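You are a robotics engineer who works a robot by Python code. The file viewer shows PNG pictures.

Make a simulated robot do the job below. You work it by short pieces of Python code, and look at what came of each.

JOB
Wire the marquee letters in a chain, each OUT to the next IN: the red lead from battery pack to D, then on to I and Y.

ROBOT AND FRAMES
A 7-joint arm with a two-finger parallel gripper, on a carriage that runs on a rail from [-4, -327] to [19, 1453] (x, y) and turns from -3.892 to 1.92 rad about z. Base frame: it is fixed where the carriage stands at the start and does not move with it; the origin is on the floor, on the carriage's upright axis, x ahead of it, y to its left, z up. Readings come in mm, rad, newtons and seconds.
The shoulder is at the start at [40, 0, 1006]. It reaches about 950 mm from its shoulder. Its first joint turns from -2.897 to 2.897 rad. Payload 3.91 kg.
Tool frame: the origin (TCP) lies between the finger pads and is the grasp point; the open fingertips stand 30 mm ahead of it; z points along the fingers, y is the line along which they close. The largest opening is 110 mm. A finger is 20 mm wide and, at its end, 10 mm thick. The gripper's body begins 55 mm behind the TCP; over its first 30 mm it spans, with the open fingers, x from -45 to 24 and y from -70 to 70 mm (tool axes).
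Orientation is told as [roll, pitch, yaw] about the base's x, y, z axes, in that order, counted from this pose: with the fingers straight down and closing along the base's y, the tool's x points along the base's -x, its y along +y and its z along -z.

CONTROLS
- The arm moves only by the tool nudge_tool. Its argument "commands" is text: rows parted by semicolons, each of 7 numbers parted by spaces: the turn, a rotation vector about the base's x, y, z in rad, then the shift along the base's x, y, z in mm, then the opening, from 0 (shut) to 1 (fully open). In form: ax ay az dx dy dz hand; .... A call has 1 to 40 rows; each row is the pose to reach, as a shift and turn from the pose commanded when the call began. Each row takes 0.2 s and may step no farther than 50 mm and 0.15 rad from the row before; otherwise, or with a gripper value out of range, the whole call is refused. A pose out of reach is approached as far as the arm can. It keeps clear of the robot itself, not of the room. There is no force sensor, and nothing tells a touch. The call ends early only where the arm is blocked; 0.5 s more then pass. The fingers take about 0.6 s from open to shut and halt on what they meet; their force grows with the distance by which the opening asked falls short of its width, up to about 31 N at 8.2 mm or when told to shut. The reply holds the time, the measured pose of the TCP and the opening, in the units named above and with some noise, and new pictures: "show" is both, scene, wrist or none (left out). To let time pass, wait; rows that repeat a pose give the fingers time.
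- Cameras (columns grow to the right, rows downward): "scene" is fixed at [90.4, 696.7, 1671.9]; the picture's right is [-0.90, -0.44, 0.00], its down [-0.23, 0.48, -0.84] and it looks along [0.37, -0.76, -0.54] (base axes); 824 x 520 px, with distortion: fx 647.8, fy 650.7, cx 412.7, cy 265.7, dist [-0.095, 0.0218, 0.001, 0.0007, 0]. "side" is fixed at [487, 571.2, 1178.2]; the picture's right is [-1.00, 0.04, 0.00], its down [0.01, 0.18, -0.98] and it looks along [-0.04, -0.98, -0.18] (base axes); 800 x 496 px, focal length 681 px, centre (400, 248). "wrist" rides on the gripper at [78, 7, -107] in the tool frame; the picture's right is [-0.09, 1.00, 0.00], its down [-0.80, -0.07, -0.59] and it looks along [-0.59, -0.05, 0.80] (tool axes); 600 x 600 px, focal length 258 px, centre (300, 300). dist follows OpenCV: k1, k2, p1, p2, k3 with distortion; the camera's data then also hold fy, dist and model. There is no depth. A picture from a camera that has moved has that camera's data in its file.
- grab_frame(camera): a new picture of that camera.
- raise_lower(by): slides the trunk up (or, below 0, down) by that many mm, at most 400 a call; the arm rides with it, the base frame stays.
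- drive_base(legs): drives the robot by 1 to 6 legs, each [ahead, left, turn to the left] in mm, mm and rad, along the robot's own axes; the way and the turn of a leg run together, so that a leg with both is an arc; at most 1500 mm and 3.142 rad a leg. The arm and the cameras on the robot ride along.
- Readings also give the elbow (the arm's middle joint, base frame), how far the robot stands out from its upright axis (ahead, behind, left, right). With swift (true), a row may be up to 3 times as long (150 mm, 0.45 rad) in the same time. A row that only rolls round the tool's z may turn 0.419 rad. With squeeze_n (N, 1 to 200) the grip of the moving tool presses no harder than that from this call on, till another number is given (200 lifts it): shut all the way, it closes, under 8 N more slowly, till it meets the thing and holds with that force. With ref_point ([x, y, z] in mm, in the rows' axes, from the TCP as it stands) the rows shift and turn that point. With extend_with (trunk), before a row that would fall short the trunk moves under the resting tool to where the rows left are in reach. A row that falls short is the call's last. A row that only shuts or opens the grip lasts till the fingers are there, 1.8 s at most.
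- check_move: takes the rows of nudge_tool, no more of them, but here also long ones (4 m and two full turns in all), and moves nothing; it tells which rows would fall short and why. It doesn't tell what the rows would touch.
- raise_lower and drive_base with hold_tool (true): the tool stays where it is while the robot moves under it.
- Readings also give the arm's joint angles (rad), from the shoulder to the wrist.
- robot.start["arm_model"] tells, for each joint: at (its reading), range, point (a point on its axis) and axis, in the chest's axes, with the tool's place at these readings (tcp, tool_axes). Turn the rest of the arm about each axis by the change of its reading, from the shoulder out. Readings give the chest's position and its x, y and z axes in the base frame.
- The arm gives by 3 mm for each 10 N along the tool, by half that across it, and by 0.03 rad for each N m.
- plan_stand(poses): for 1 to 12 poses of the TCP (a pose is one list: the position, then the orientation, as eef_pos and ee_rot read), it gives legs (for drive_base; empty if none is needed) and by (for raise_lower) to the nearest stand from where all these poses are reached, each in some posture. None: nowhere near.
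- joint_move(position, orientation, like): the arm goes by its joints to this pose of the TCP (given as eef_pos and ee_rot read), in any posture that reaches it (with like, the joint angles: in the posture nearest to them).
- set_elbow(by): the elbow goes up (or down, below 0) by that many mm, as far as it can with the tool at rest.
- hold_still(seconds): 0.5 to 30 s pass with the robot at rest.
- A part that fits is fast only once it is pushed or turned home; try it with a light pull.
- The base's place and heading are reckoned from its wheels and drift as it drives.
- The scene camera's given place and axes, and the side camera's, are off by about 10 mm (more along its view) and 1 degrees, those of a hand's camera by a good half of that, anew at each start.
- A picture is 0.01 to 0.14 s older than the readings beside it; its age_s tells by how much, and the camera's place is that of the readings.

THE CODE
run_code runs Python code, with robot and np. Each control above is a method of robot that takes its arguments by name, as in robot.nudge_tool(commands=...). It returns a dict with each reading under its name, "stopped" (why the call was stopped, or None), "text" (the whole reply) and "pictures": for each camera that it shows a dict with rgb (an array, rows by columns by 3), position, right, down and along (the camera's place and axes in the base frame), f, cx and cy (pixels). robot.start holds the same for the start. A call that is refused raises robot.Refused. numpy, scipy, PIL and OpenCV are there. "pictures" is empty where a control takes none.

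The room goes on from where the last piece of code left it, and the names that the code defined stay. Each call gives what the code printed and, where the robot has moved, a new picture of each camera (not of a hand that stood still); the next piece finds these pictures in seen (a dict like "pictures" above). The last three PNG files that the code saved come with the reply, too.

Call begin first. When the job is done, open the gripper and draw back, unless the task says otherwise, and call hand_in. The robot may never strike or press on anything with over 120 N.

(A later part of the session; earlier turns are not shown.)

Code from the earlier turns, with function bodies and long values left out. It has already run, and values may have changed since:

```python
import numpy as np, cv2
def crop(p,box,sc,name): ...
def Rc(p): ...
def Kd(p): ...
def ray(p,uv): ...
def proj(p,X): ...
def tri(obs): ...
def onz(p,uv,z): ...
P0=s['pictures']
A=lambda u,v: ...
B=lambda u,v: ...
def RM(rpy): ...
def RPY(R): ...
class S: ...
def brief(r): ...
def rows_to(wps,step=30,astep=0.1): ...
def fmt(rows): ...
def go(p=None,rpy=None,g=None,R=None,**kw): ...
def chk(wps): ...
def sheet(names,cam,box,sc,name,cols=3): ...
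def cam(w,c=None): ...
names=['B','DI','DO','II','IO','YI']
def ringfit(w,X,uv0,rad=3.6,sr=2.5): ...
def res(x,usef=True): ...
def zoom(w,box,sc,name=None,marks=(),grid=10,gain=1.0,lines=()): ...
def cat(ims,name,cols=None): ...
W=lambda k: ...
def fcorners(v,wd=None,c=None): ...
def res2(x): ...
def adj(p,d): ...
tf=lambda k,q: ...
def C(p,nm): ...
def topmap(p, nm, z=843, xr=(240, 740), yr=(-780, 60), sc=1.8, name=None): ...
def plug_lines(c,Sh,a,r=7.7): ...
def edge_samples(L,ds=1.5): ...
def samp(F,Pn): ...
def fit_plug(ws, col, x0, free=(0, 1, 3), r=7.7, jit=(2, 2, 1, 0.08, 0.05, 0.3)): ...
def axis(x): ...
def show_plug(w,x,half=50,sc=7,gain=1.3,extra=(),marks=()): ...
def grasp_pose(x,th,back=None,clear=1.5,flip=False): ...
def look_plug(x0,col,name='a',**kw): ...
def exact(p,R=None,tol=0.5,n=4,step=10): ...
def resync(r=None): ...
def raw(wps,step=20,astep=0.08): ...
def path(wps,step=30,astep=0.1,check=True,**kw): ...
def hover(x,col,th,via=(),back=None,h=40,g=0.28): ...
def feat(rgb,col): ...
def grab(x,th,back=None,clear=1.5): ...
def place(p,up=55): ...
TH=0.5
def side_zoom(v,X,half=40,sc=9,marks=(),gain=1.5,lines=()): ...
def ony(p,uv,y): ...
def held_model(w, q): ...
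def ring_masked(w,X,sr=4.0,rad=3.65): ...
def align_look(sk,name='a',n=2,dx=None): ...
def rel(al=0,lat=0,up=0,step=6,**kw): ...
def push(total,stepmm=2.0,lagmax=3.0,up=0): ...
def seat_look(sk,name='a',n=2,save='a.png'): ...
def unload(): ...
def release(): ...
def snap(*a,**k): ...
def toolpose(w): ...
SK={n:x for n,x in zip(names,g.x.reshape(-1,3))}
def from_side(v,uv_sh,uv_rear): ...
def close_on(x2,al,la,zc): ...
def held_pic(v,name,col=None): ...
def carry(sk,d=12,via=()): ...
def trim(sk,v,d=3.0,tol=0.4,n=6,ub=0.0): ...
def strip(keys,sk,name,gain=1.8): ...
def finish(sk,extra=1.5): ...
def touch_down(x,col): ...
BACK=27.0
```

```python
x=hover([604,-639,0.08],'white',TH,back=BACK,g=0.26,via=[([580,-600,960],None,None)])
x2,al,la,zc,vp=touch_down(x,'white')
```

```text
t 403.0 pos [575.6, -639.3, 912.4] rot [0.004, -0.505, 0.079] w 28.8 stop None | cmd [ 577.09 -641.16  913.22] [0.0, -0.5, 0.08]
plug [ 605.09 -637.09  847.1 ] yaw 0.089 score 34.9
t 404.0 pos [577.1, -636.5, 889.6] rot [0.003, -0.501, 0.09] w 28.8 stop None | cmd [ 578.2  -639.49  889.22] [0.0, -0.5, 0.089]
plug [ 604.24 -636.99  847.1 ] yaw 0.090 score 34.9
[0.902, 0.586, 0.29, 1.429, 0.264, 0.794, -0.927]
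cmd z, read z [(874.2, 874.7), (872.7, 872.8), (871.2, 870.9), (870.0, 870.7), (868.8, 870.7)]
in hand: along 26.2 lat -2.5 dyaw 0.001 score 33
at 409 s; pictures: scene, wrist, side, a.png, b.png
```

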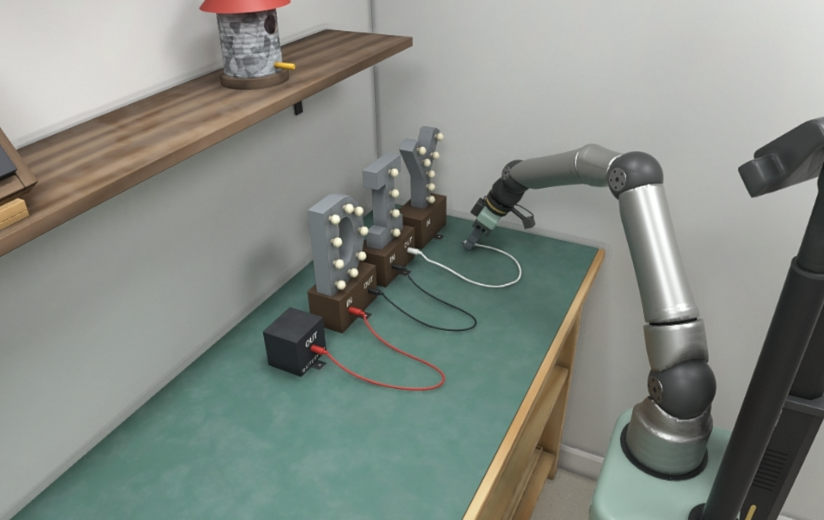

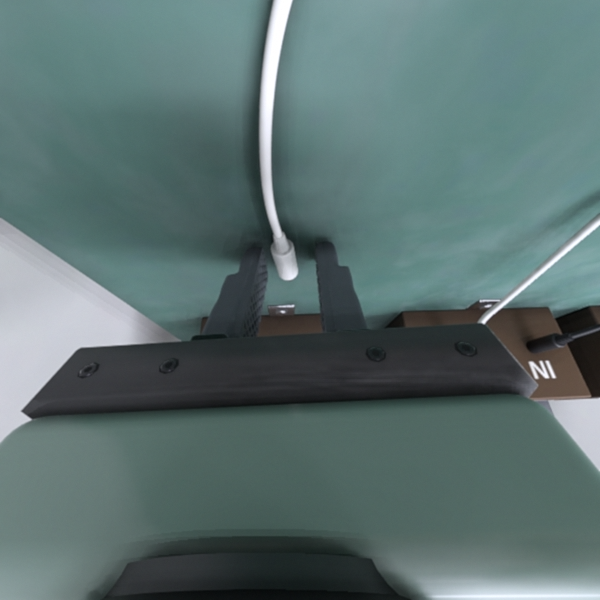

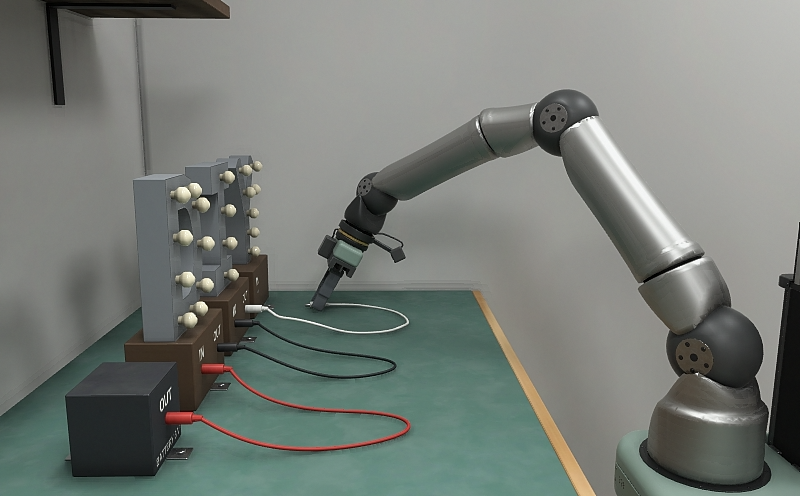

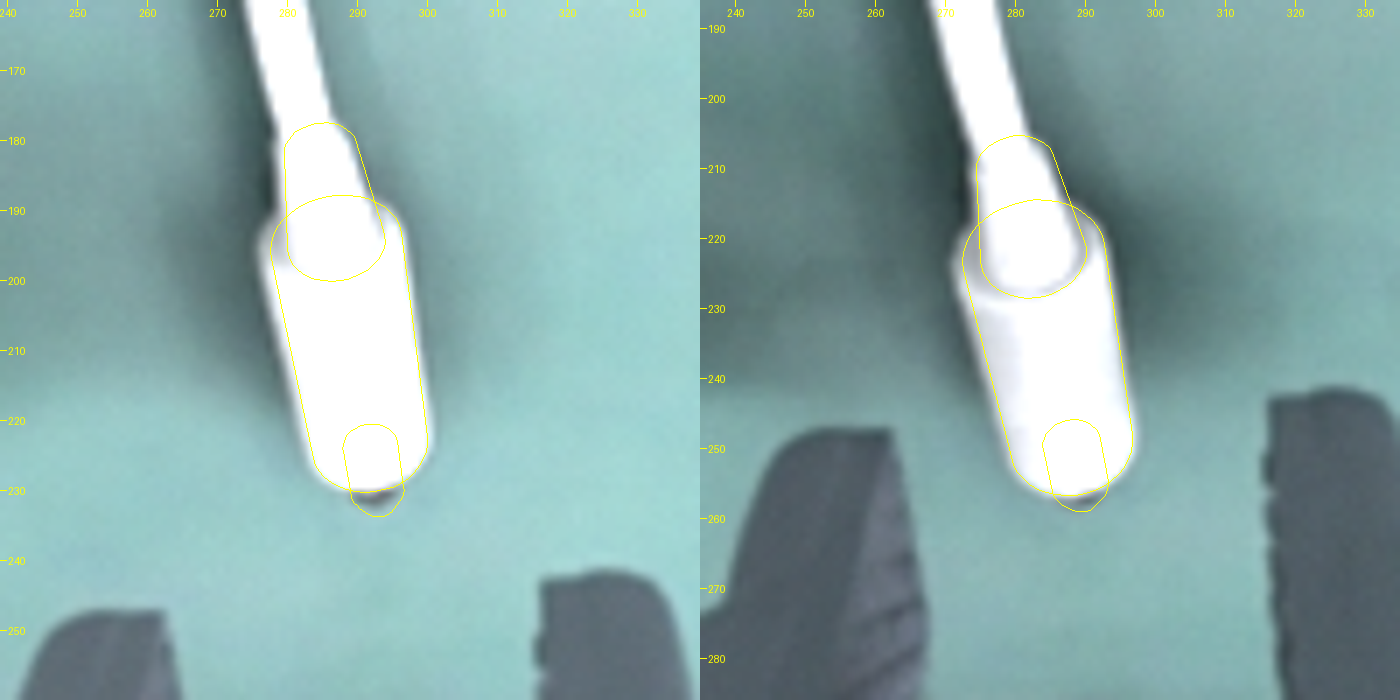

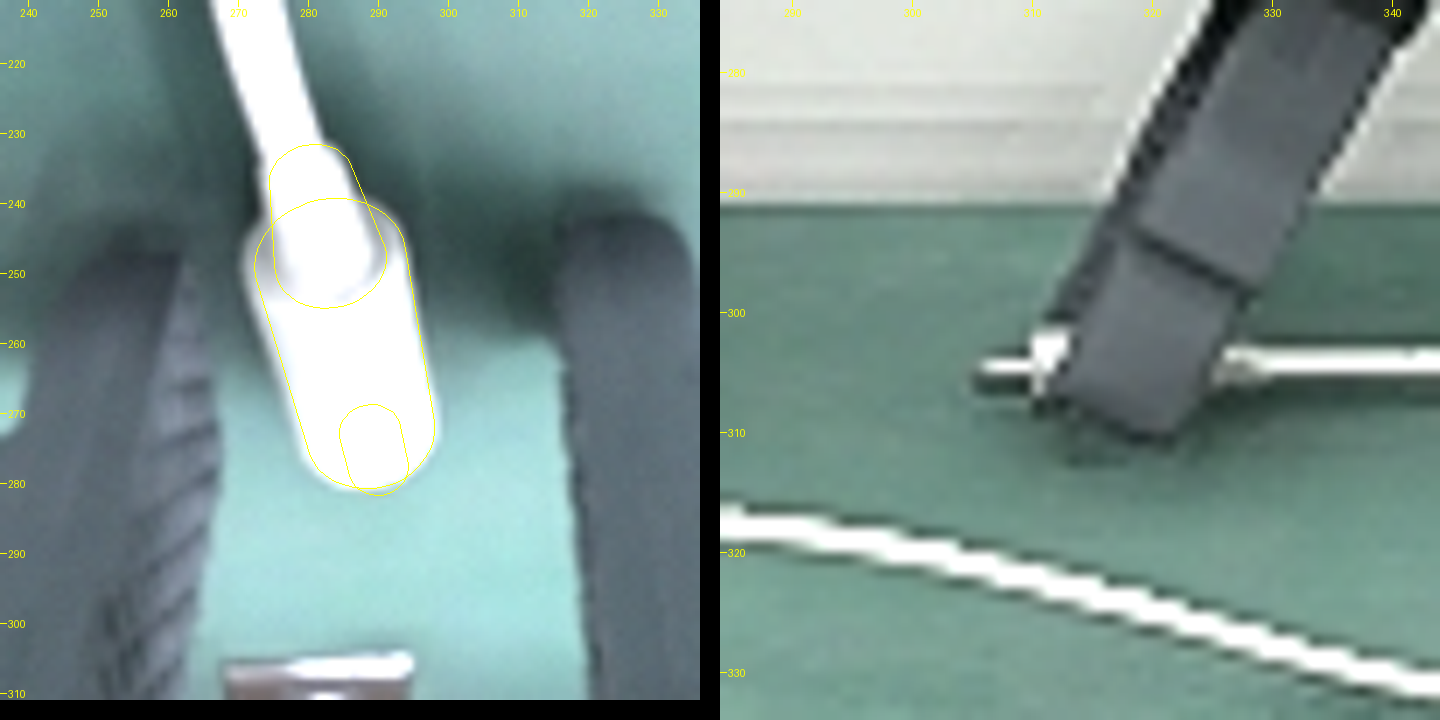

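```python
v=close_on(x2,25.9,la*1.2,870.4)
q=np.array([28.2,-0.05,-24.2,0,0])
carry('YI')
v=align_look('YI'); held_pic(v,'b.png')
```

```text
t 409.4 pos [576.9, -639.6, 871.8] rot [0.002, -0.503, 0.09] w 28.8 stop None | cmd [ 577.05 -640.47  871.  ] [0.0, -0.5, 0.09]
t 410.1 pos [576.9, -639.7, 871.8] rot [0.002, -0.503, 0.09] w 11.5 stop None | cmd [ 577.05 -640.47  871.  ] [0.0, -0.5, 0.09]
t 413.3 pos [644.1, -603.9, 905.0] rot [0.004, -0.504, -0.016] w 11.4 stop None | cmd [ 643.56 -604.63  905.34] [-0.0, -0.5, -0.018]
wrist: ring [292.51 287.92] pred [293.26 287.47] sc 199 n 41 | socket-tip along 9.98 lat -2.33 up 0.18 | TCP [ 644.1 -603.7  905.2]
at 414 s; pictures: scene, wrist, side, a.png, b.png
```

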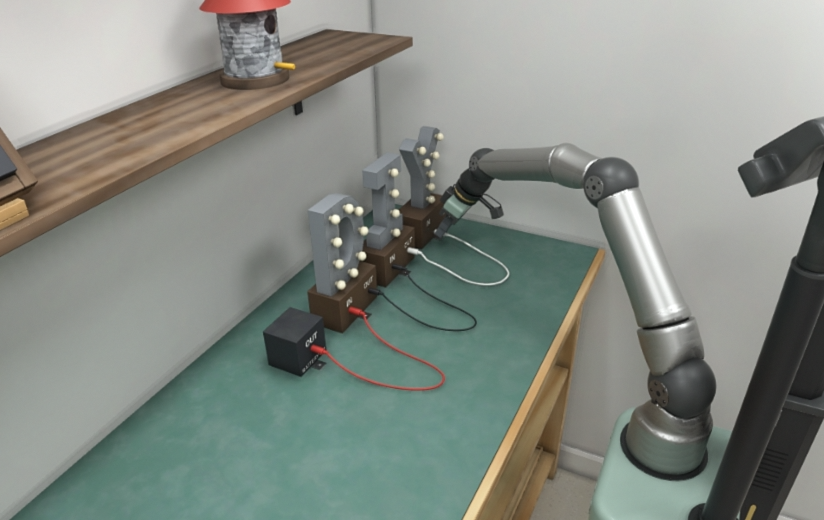

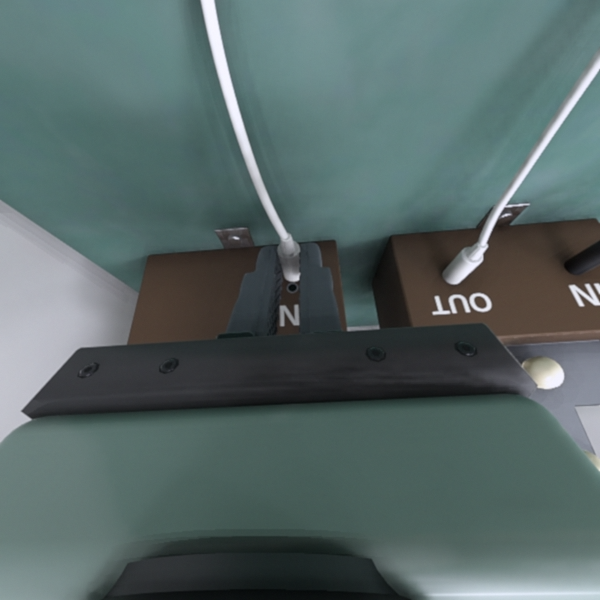

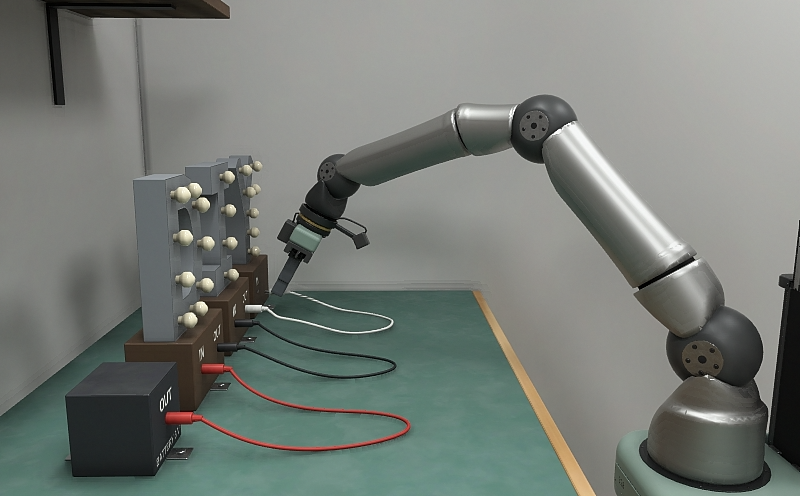

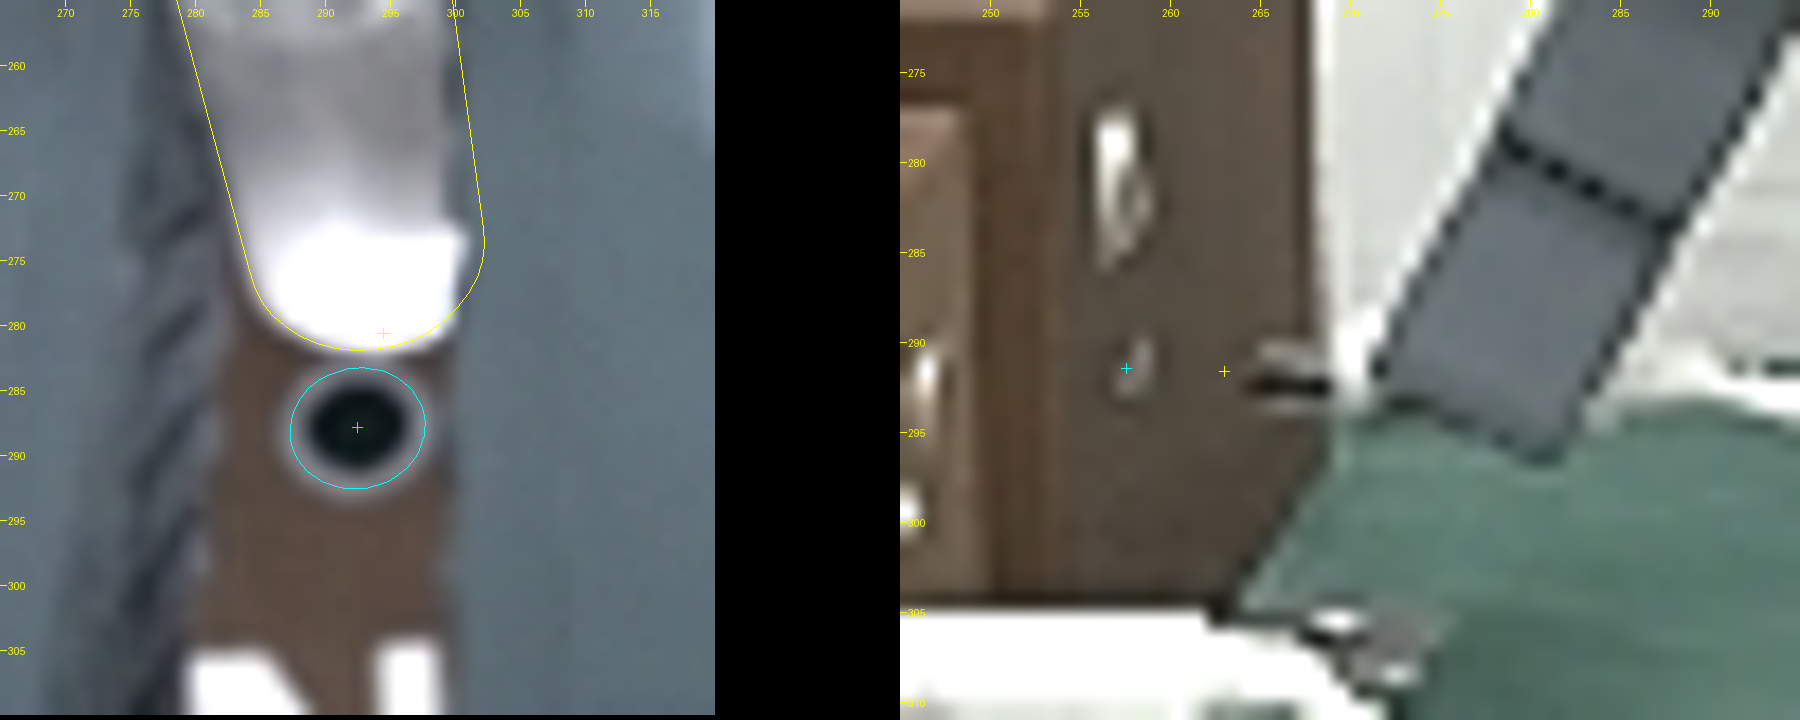

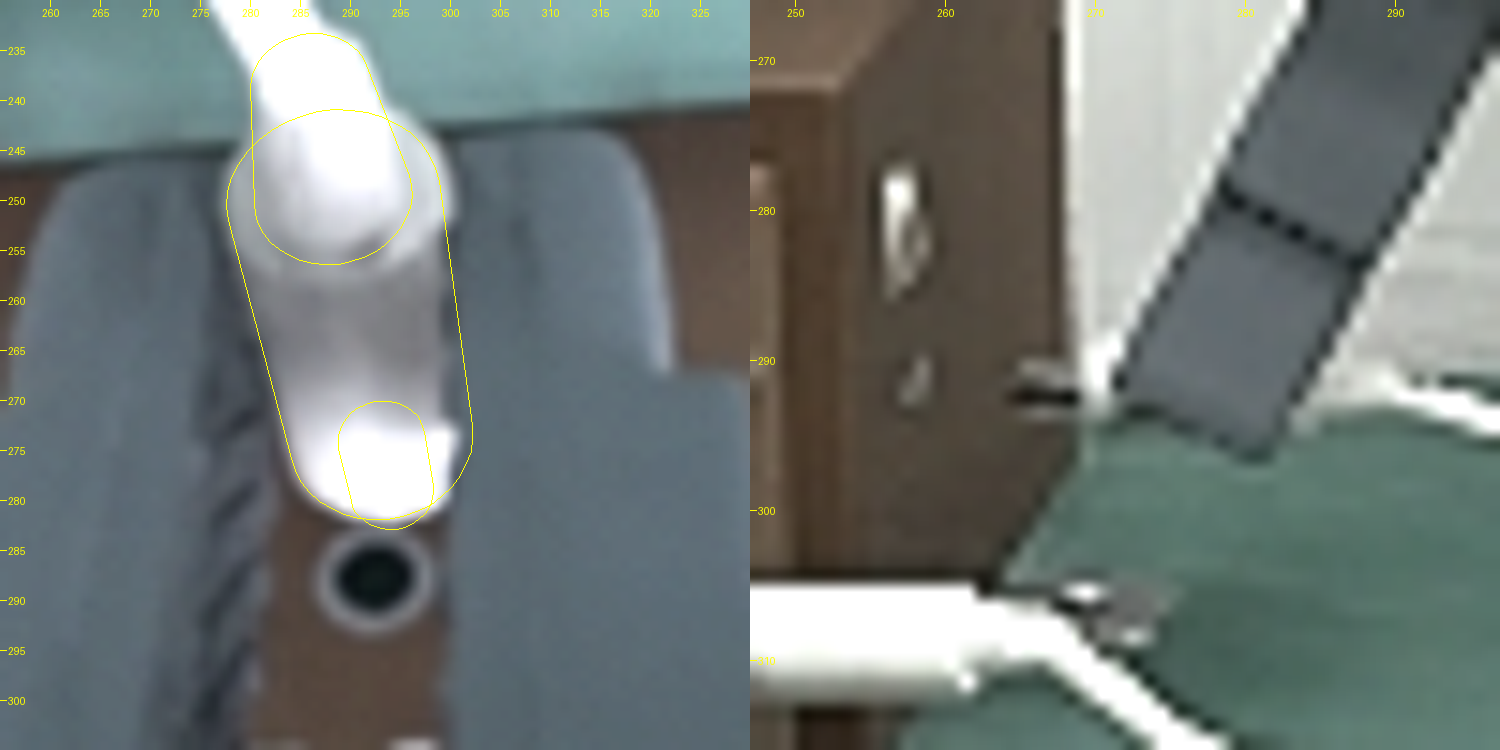

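```python
q=np.array([27.8,0.05,-24.5,0,0])
rel(6,-2.2,0.1,step=3)
v=align_look('YI')
v=trim('YI',v,d=4.5,ub=0.0)
```

```text
t 414.7 pos [647.6, -606.1, 904.5] rot [0.003, -0.502, -0.015] w 11.4 stop None | cmd [ 649.52 -606.93  905.44] [-0.0, -0.5, -0.018]
wrist: ring [296.33 283.84] pred [294.98 284.09] sc 138 n 22 | socket-tip along 6.63 lat 0.62 up -0.54 | TCP [ 647.5 -606.   904.9]
wrist: ring [294.7  282.79] pred [293.6  284.04] sc 125 n 22 | socket-tip along 5.29 lat -0.37 up -0.73 | TCP [ 648.9 -604.3  905.1]
wrist: ring [296.15 282.76] pred [295.5  282.26] sc 122 n 19 | socket-tip along 3.20 lat 0.75 up 0.45 | TCP [ 651.5 -605.8  905.4]
wrist: ring [294.76 282.91] pred [294.16 283.51] sc 125 n 22 | socket-tip along 4.21 lat -0.26 up -0.05 | TCP [ 650.  -604.8  904.6]
aligned
at 418 s; pictures: scene, wrist, side, a.png
```

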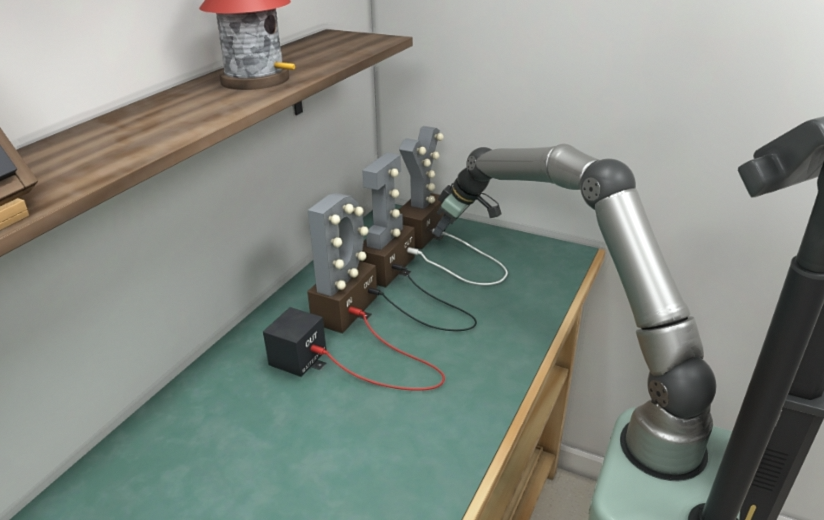

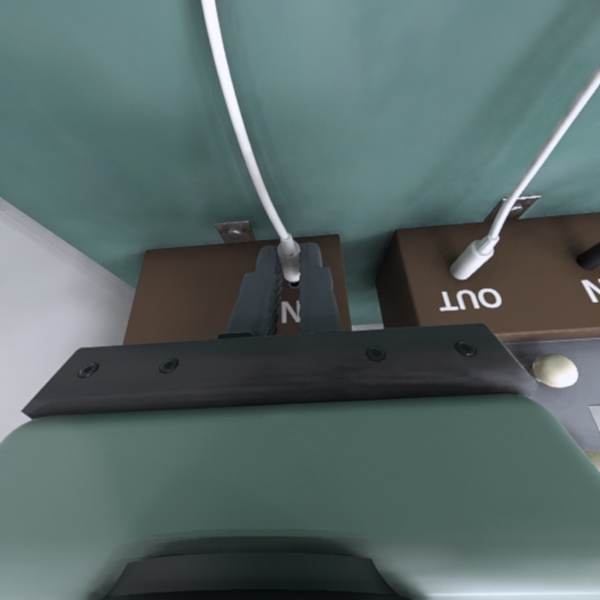

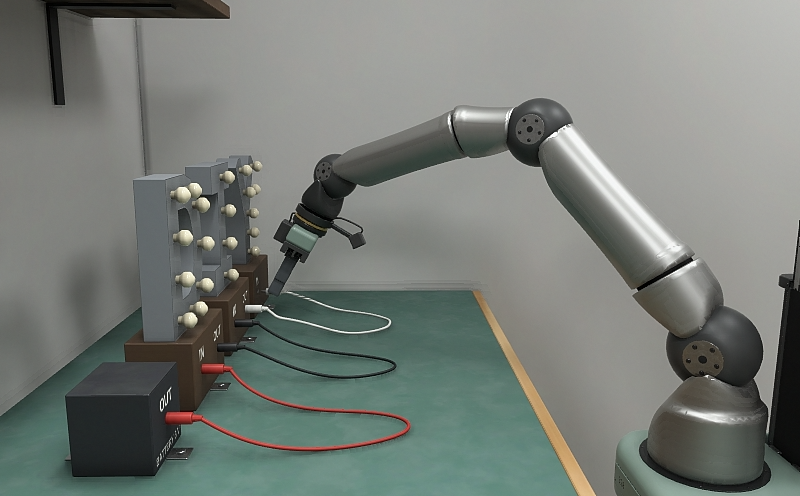

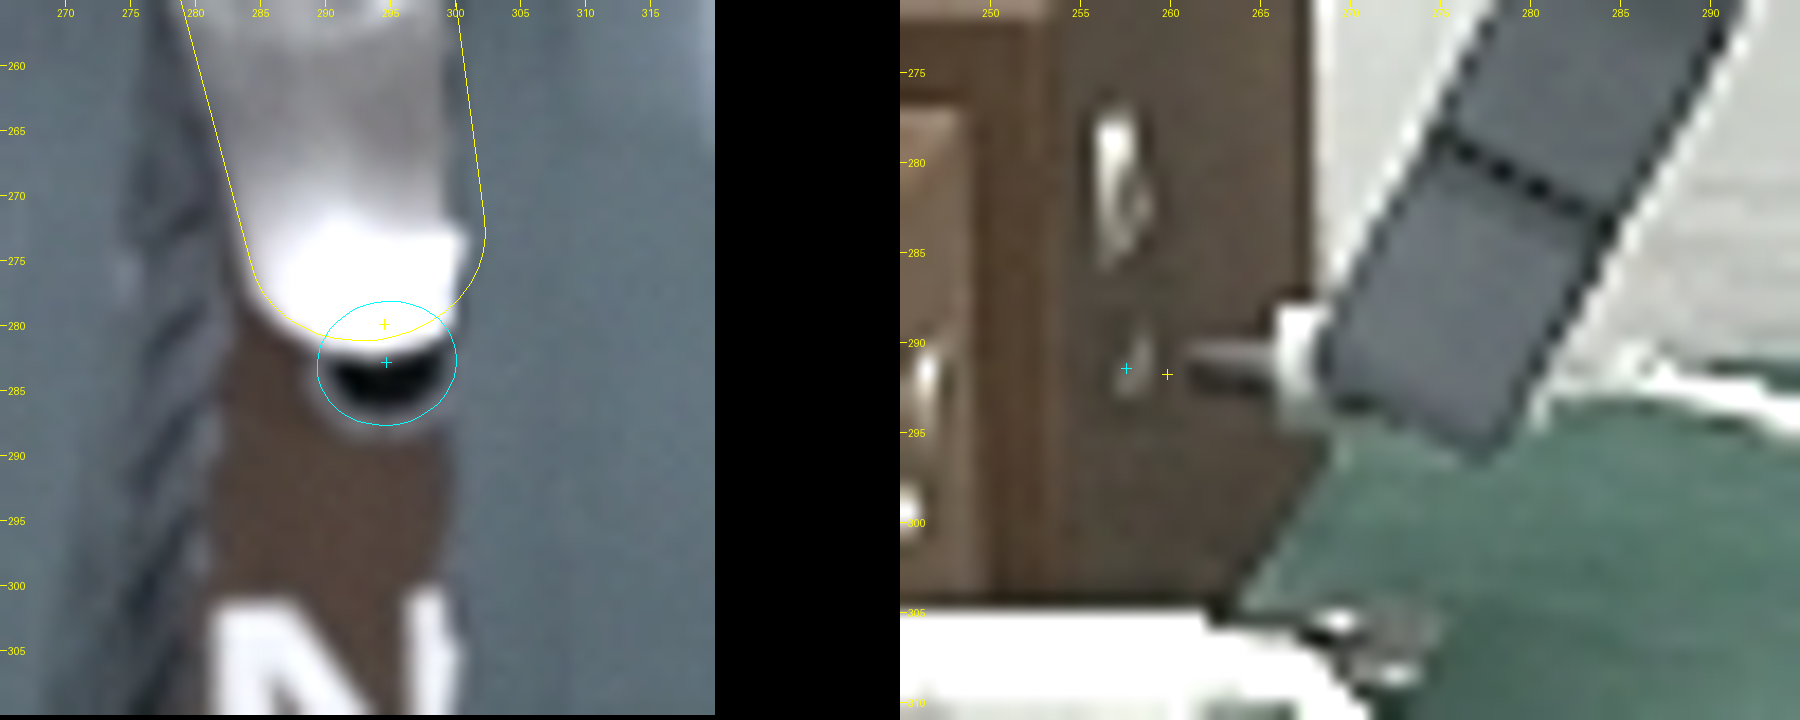

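```python
rel(1,-0.2,-0.05,quiet=True)
push(9,1.5,lagmax=99)
v=seat_look('YI')
```

```text
cmd 1.5 got along 0.7 lat -0.2 up 1.4 [0.004, -0.502, -0.016] 11.4
cmd 3.0 got along 3.0 lat 1.2 up 0.0 [0.002, -0.502, -0.016] 11.4
cmd 4.5 got along 5.3 lat 1.2 up 0.1 [0.004, -0.502, -0.016] 11.4
cmd 6.0 got along 6.0 lat -0.8 up 0.6 [0.0, -0.503, -0.017] 11.4
cmd 7.5 got along 7.1 lat 0.3 up 2.4 [0.001, -0.502, -0.016] 11.4
cmd 9.0 got along 7.5 lat -0.3 up 1.0 [0.001, -0.5, -0.016] 11.4
TCP [ 657.7 -606.1  904.8] cmd [ 660.88 -606.59  904.78]
at 422 s; pictures: scene, wrist, side, a.png
```

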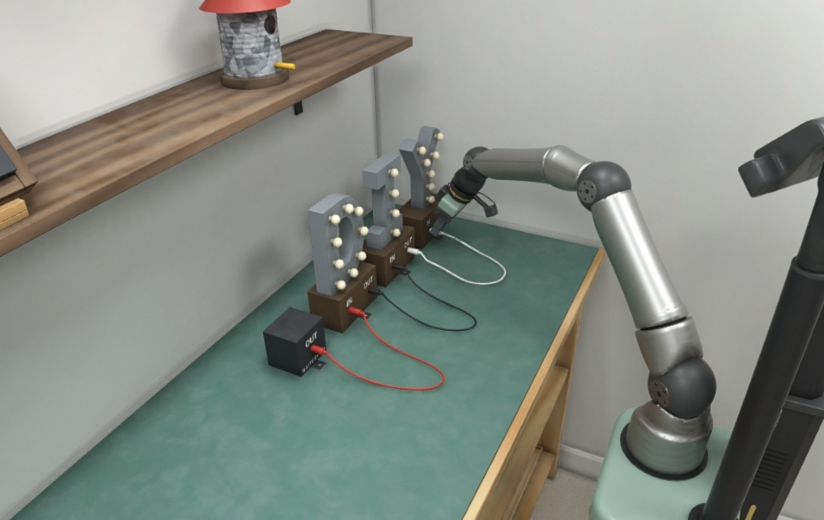

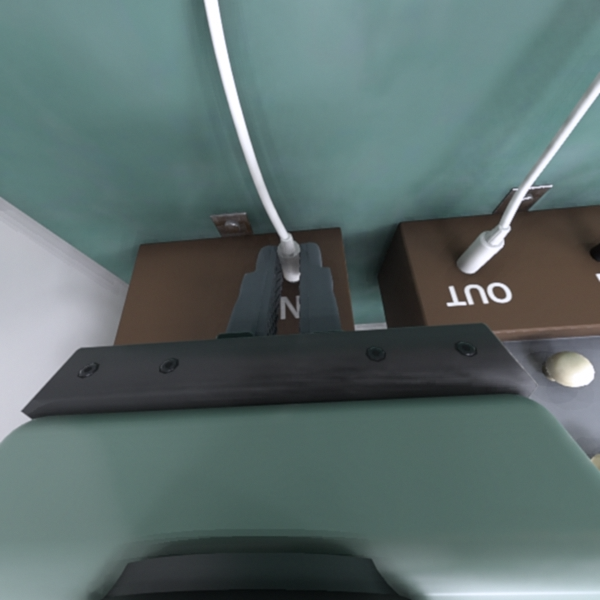

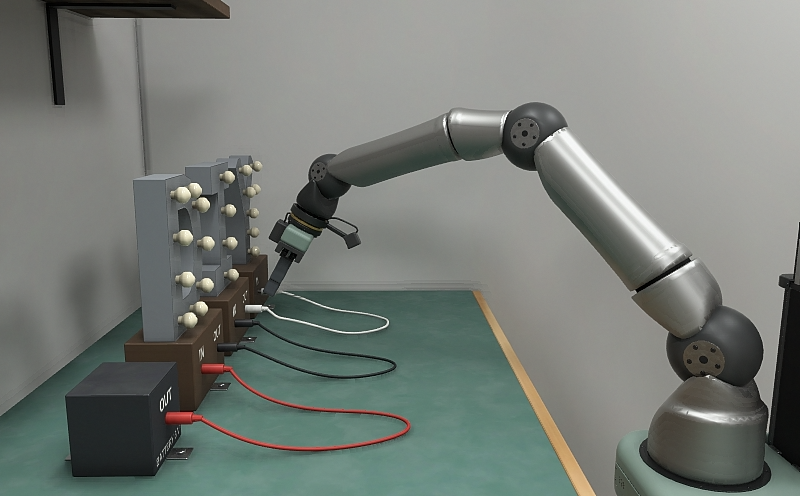

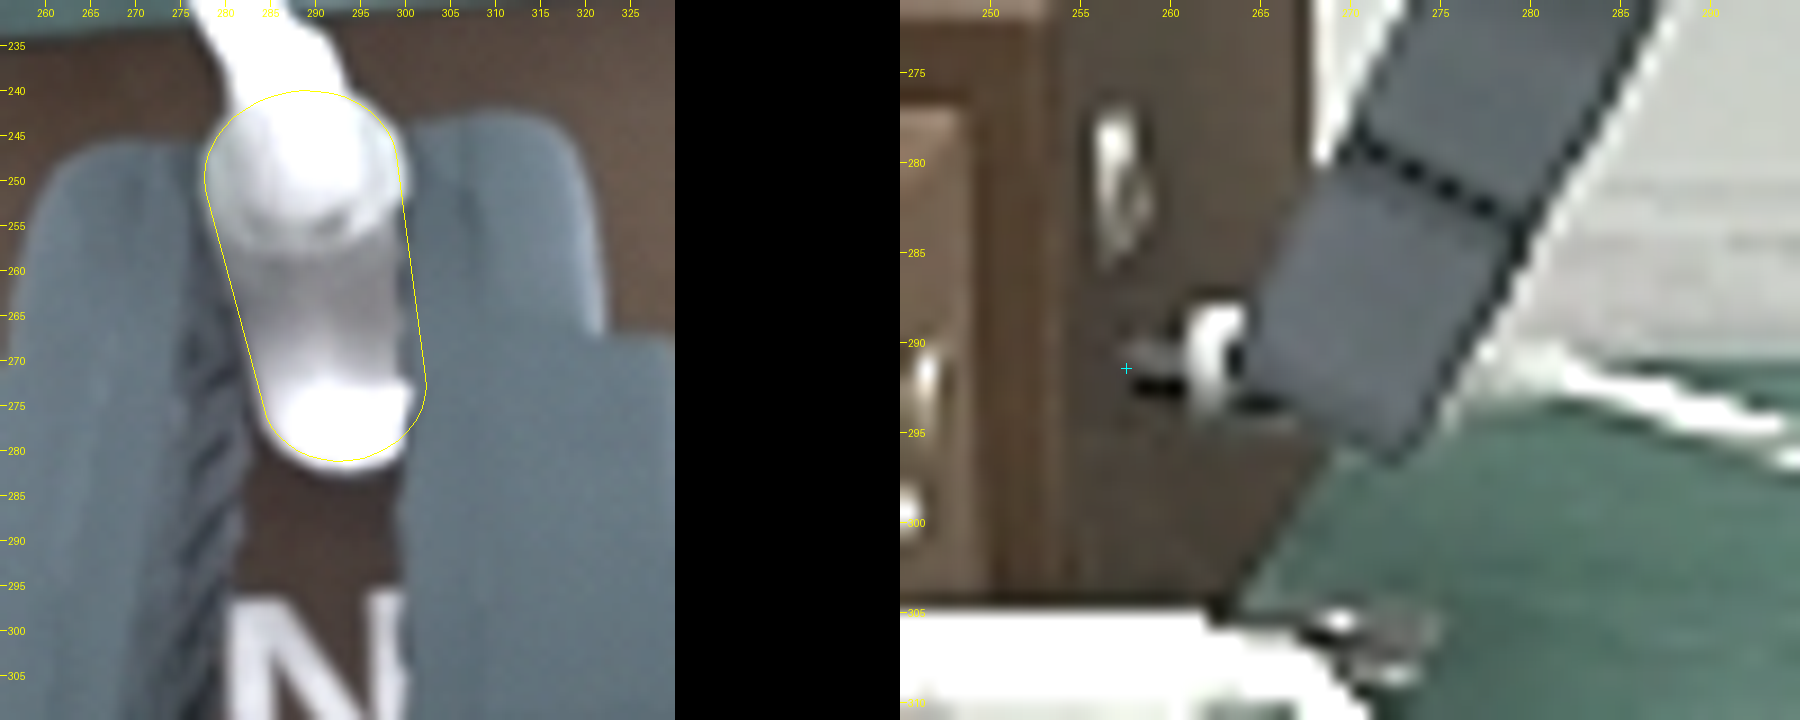

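```python
push(10.5,1.5,lagmax=99)
v=seat_look('YI')
```

```text
cmd 1.5 got along 1.1 lat -0.4 up -0.4 [0.002, -0.497, -0.014] 11.4
cmd 3.0 got along 3.2 lat -0.8 up 0.3 [0.002, -0.497, -0.014] 11.4
cmd 4.5 got along 2.7 lat -0.1 up 0.1 [0.003, -0.494, -0.018] 11.4
cmd 6.0 got along 4.7 lat 0.8 up -1.5 [0.003, -0.495, -0.02] 11.4
cmd 7.5 got along 6.5 lat 0.8 up 0.1 [0.004, -0.492, -0.018] 11.4
cmd 9.0 got along 8.0 lat 0.9 up 0.8 [0.004, -0.49, -0.018] 11.4
cmd 10.5 got along 8.0 lat 0.9 up 0.8 [0.004, -0.49, -0.018] 11.4
TCP [ 665.8 -605.3  905.6] cmd [ 671.37 -606.78  904.78]
at 426 s; pictures: scene, wrist, side, a.png
```

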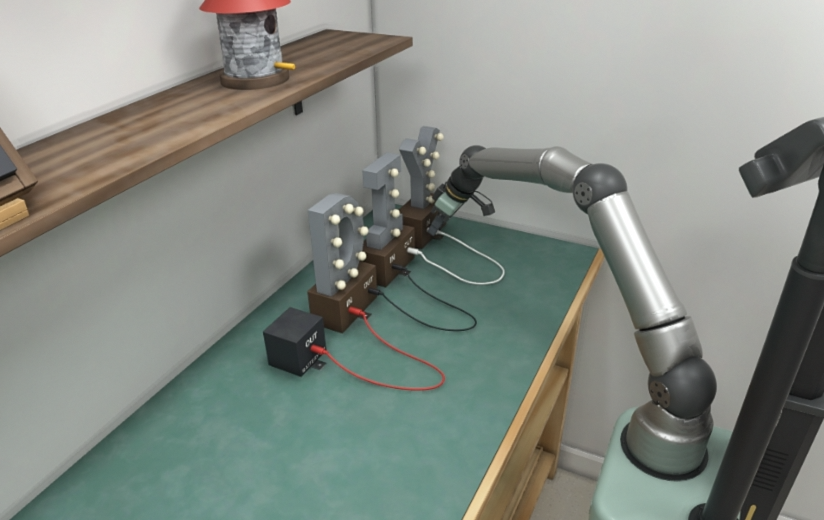

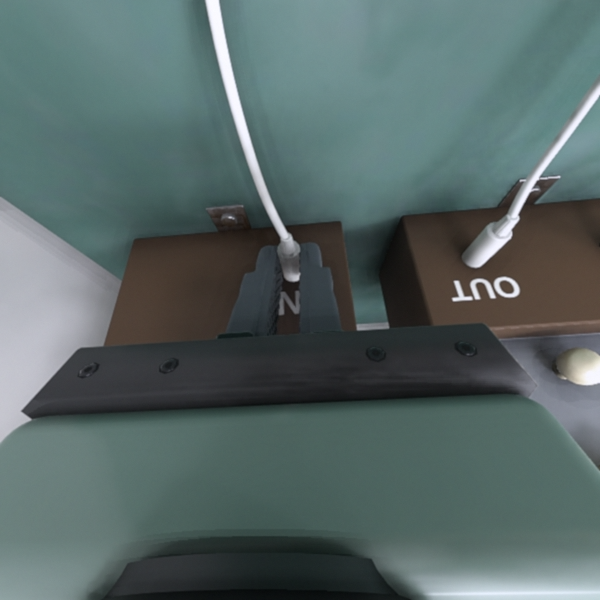

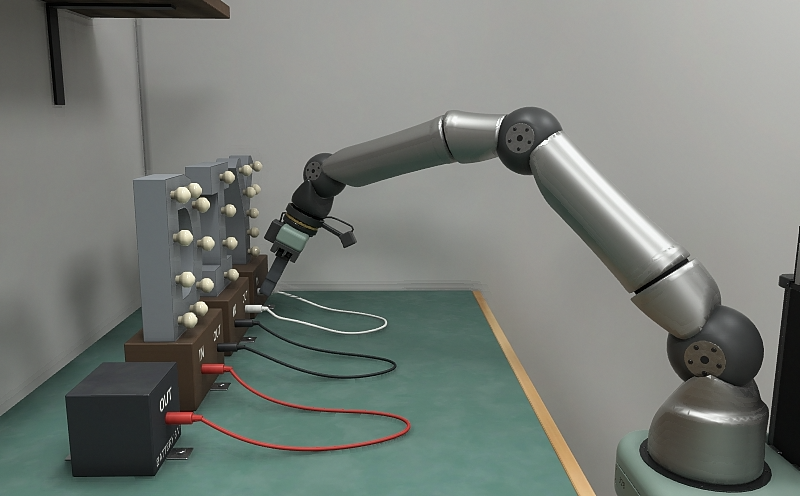

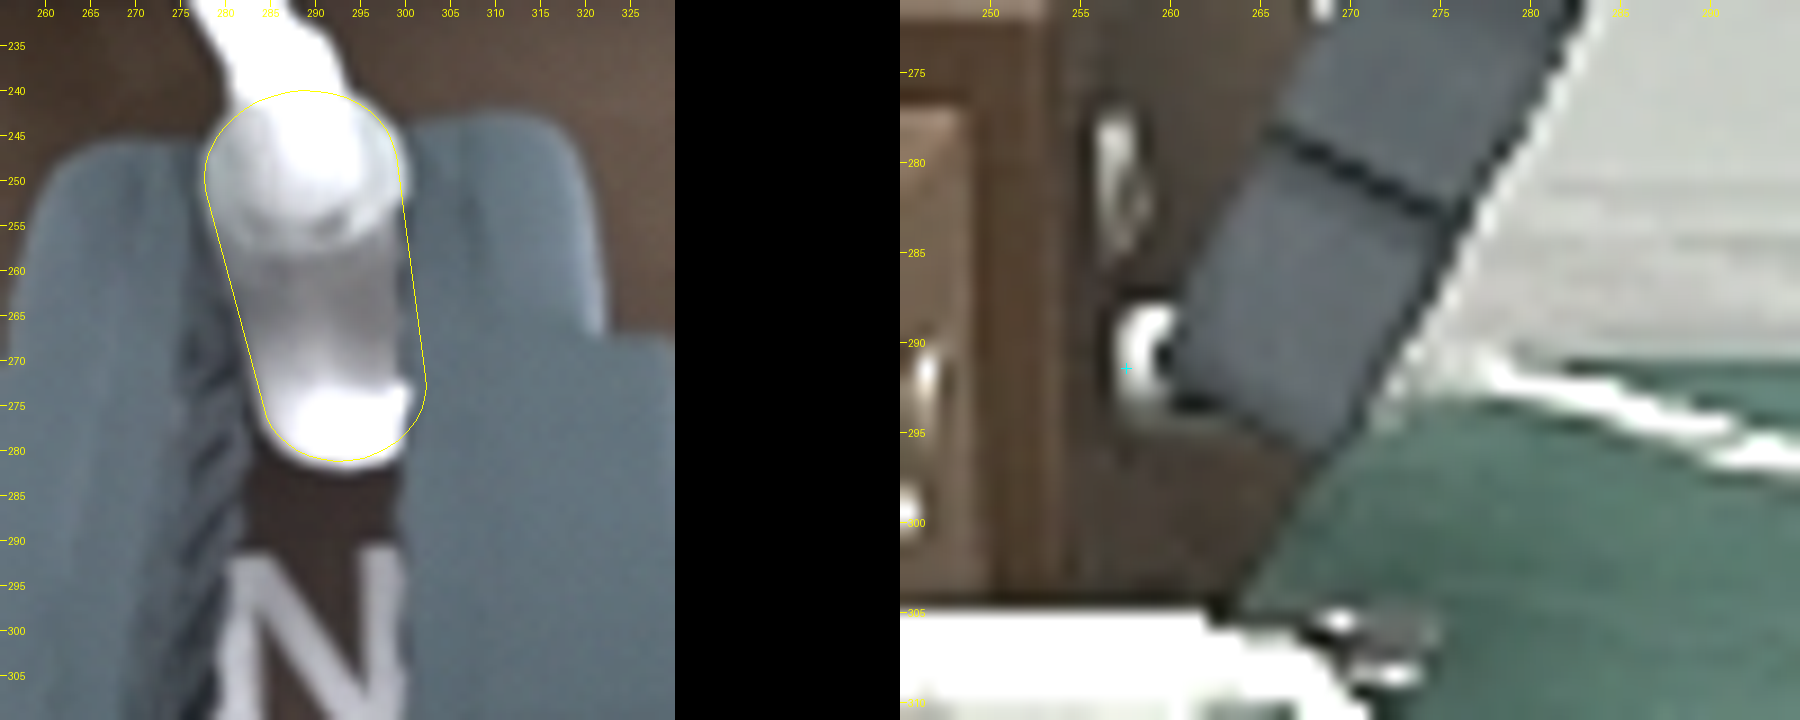

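```python
v=finish('YI',extra=1.2)
```

```text
cmd 1.2 got along 0.1 lat 0.0 up 0.2 [0.006, -0.485, -0.016] 11.4
t 428.0 pos [665.6, -605.3, 905.5] rot [0.004, -0.494, -0.018] w 11.4 stop None | cmd [ 667.37 -606.71  904.78] [-0.0, -0.5, -0.018]
t 428.8 pos [666.3, -606.1, 904.9] rot [0.002, -0.494, -0.017] w 11.5 stop None | cmd [ 667.37 -606.71  904.78] [-0.0, -0.5, -0.018]
t 430.1 pos [664.6, -606.0, 904.6] rot [-0.004, -0.507, -0.017] w 11.5 stop None | cmd [ 663.88 -606.64  904.78] [-0.0, -0.5, -0.018]
t 434.2 pos [610.0, -604.8, 948.8] rot [-0.006, -0.5, -0.016] w 29.7 stop None | cmd [ 608.88 -605.65  949.78] [-0.0, -0.5, -0.018]
at 435 s; pictures: scene, wrist, side, a.png, b.png
```

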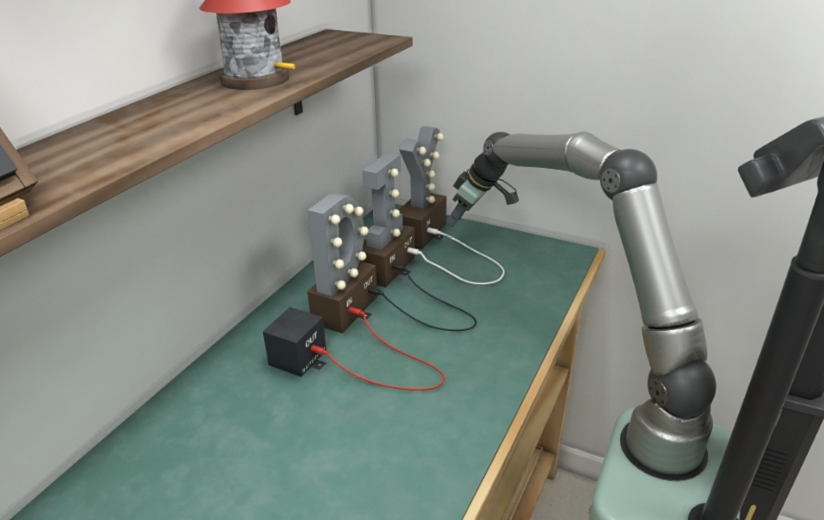

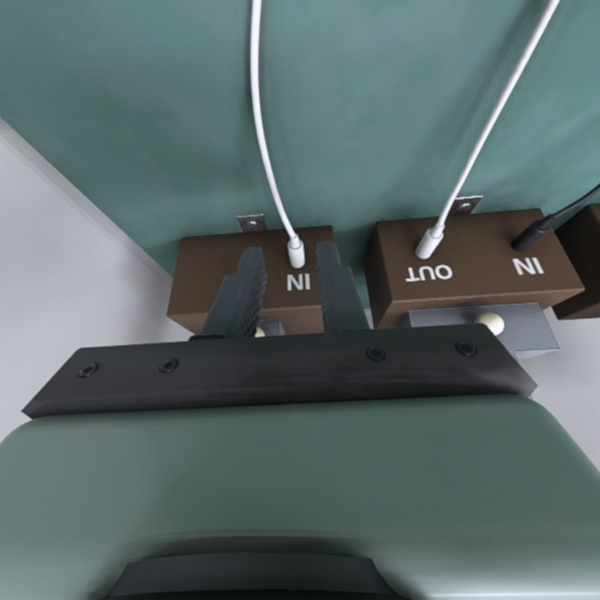

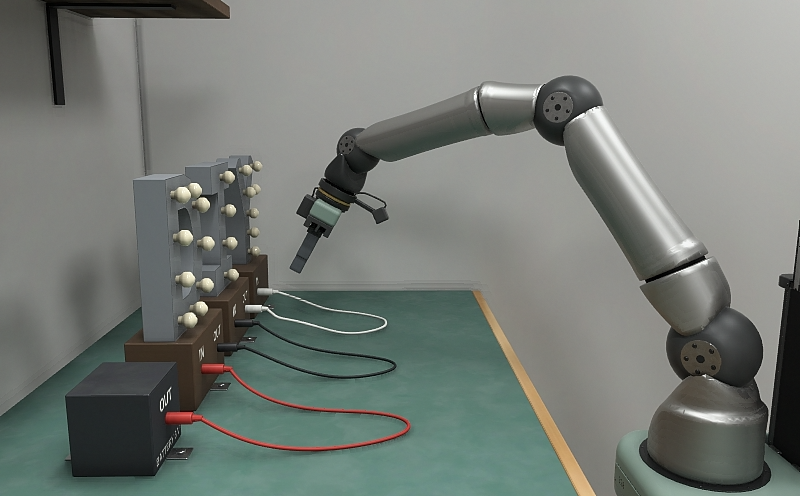

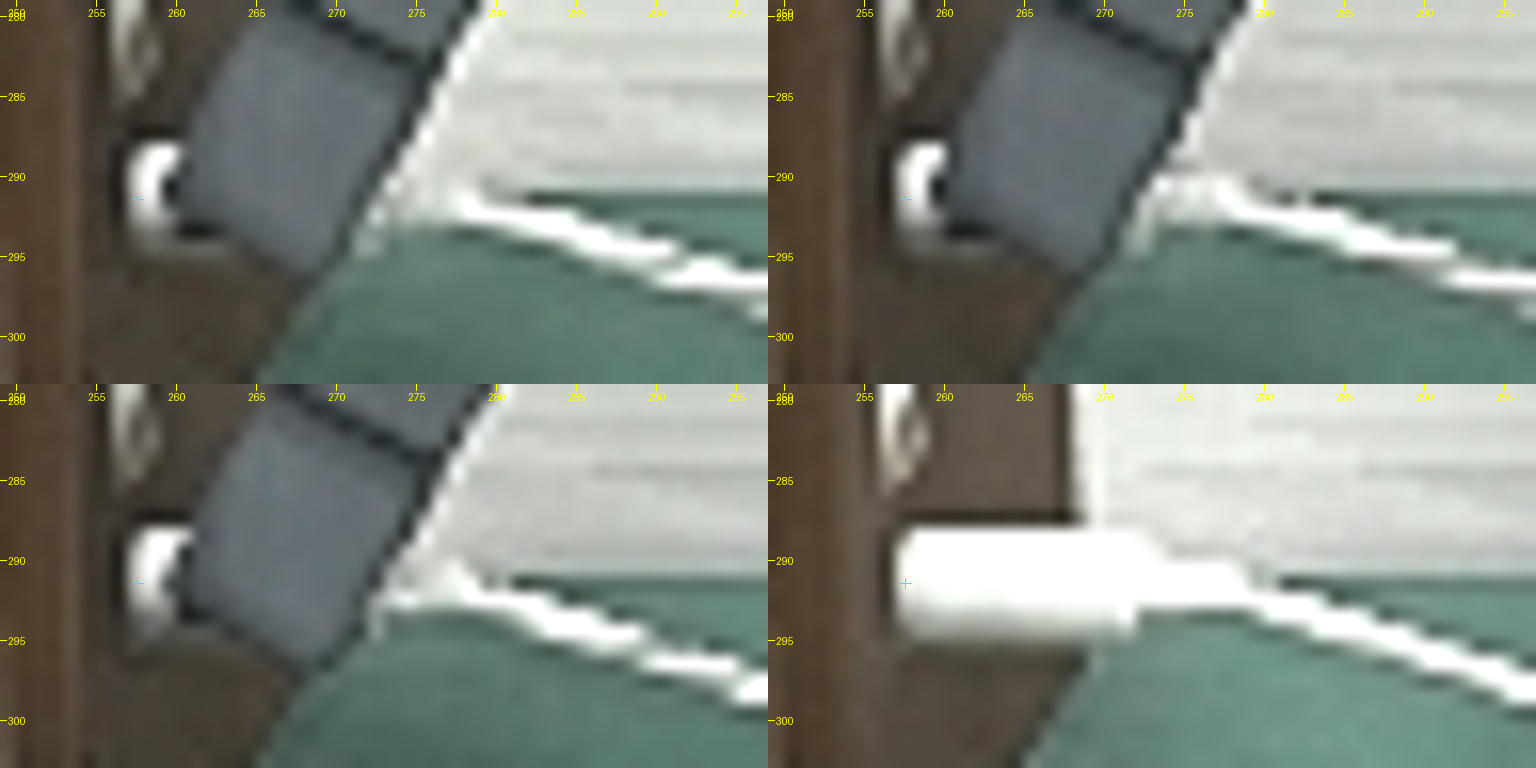

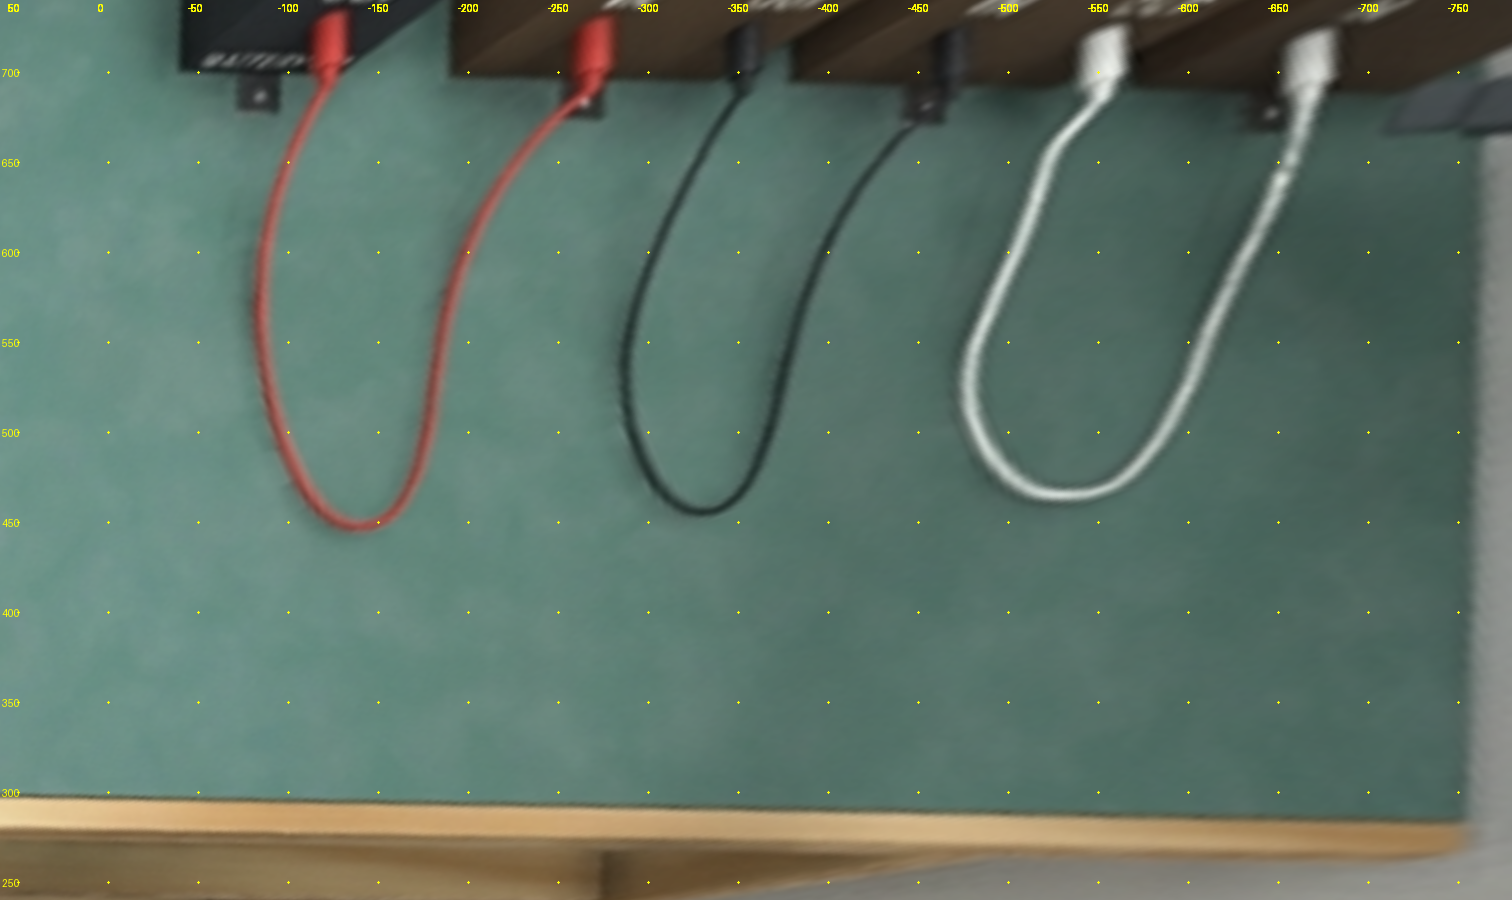

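```python
path([([540,-520,1030],None,None),([440,-340,1080],RM([0,-0.55,0]),1.0)],step=25)
robot.hold_still(seconds=4)
v=snap('end',('wrist','side','scene'),3)
cs=C(v['side'],'side')
zoom(v['side'],(140,265,320,440),7,'a.png',gain=1.5,marks=[proj(cs,SK[n]) for n in names])
cat([zoom(P0['scene'],(190,0,620,430),2,grid=0),zoom(v['scene'],(190,0,620,430),2,grid=0)],'b.png')
im=zoom(v['wrist'],(0,170,600,350),3,grid=0,gain=1.4).rotate(180); im.save('c.png')
print(v['p'],v['w'])
```

```text
t 438.1 pos [438.8, -337.7, 1078.9] rot [-0.001, -0.546, 0.0] w 109.9 stop None | cmd [ 440. -340. 1080.] [0.0, -0.55, -0.0]
[ 438.8 -337.7 1079. ] 109.9
at 443 s; pictures: scene, wrist, side, a.png, b.png, c.png
```

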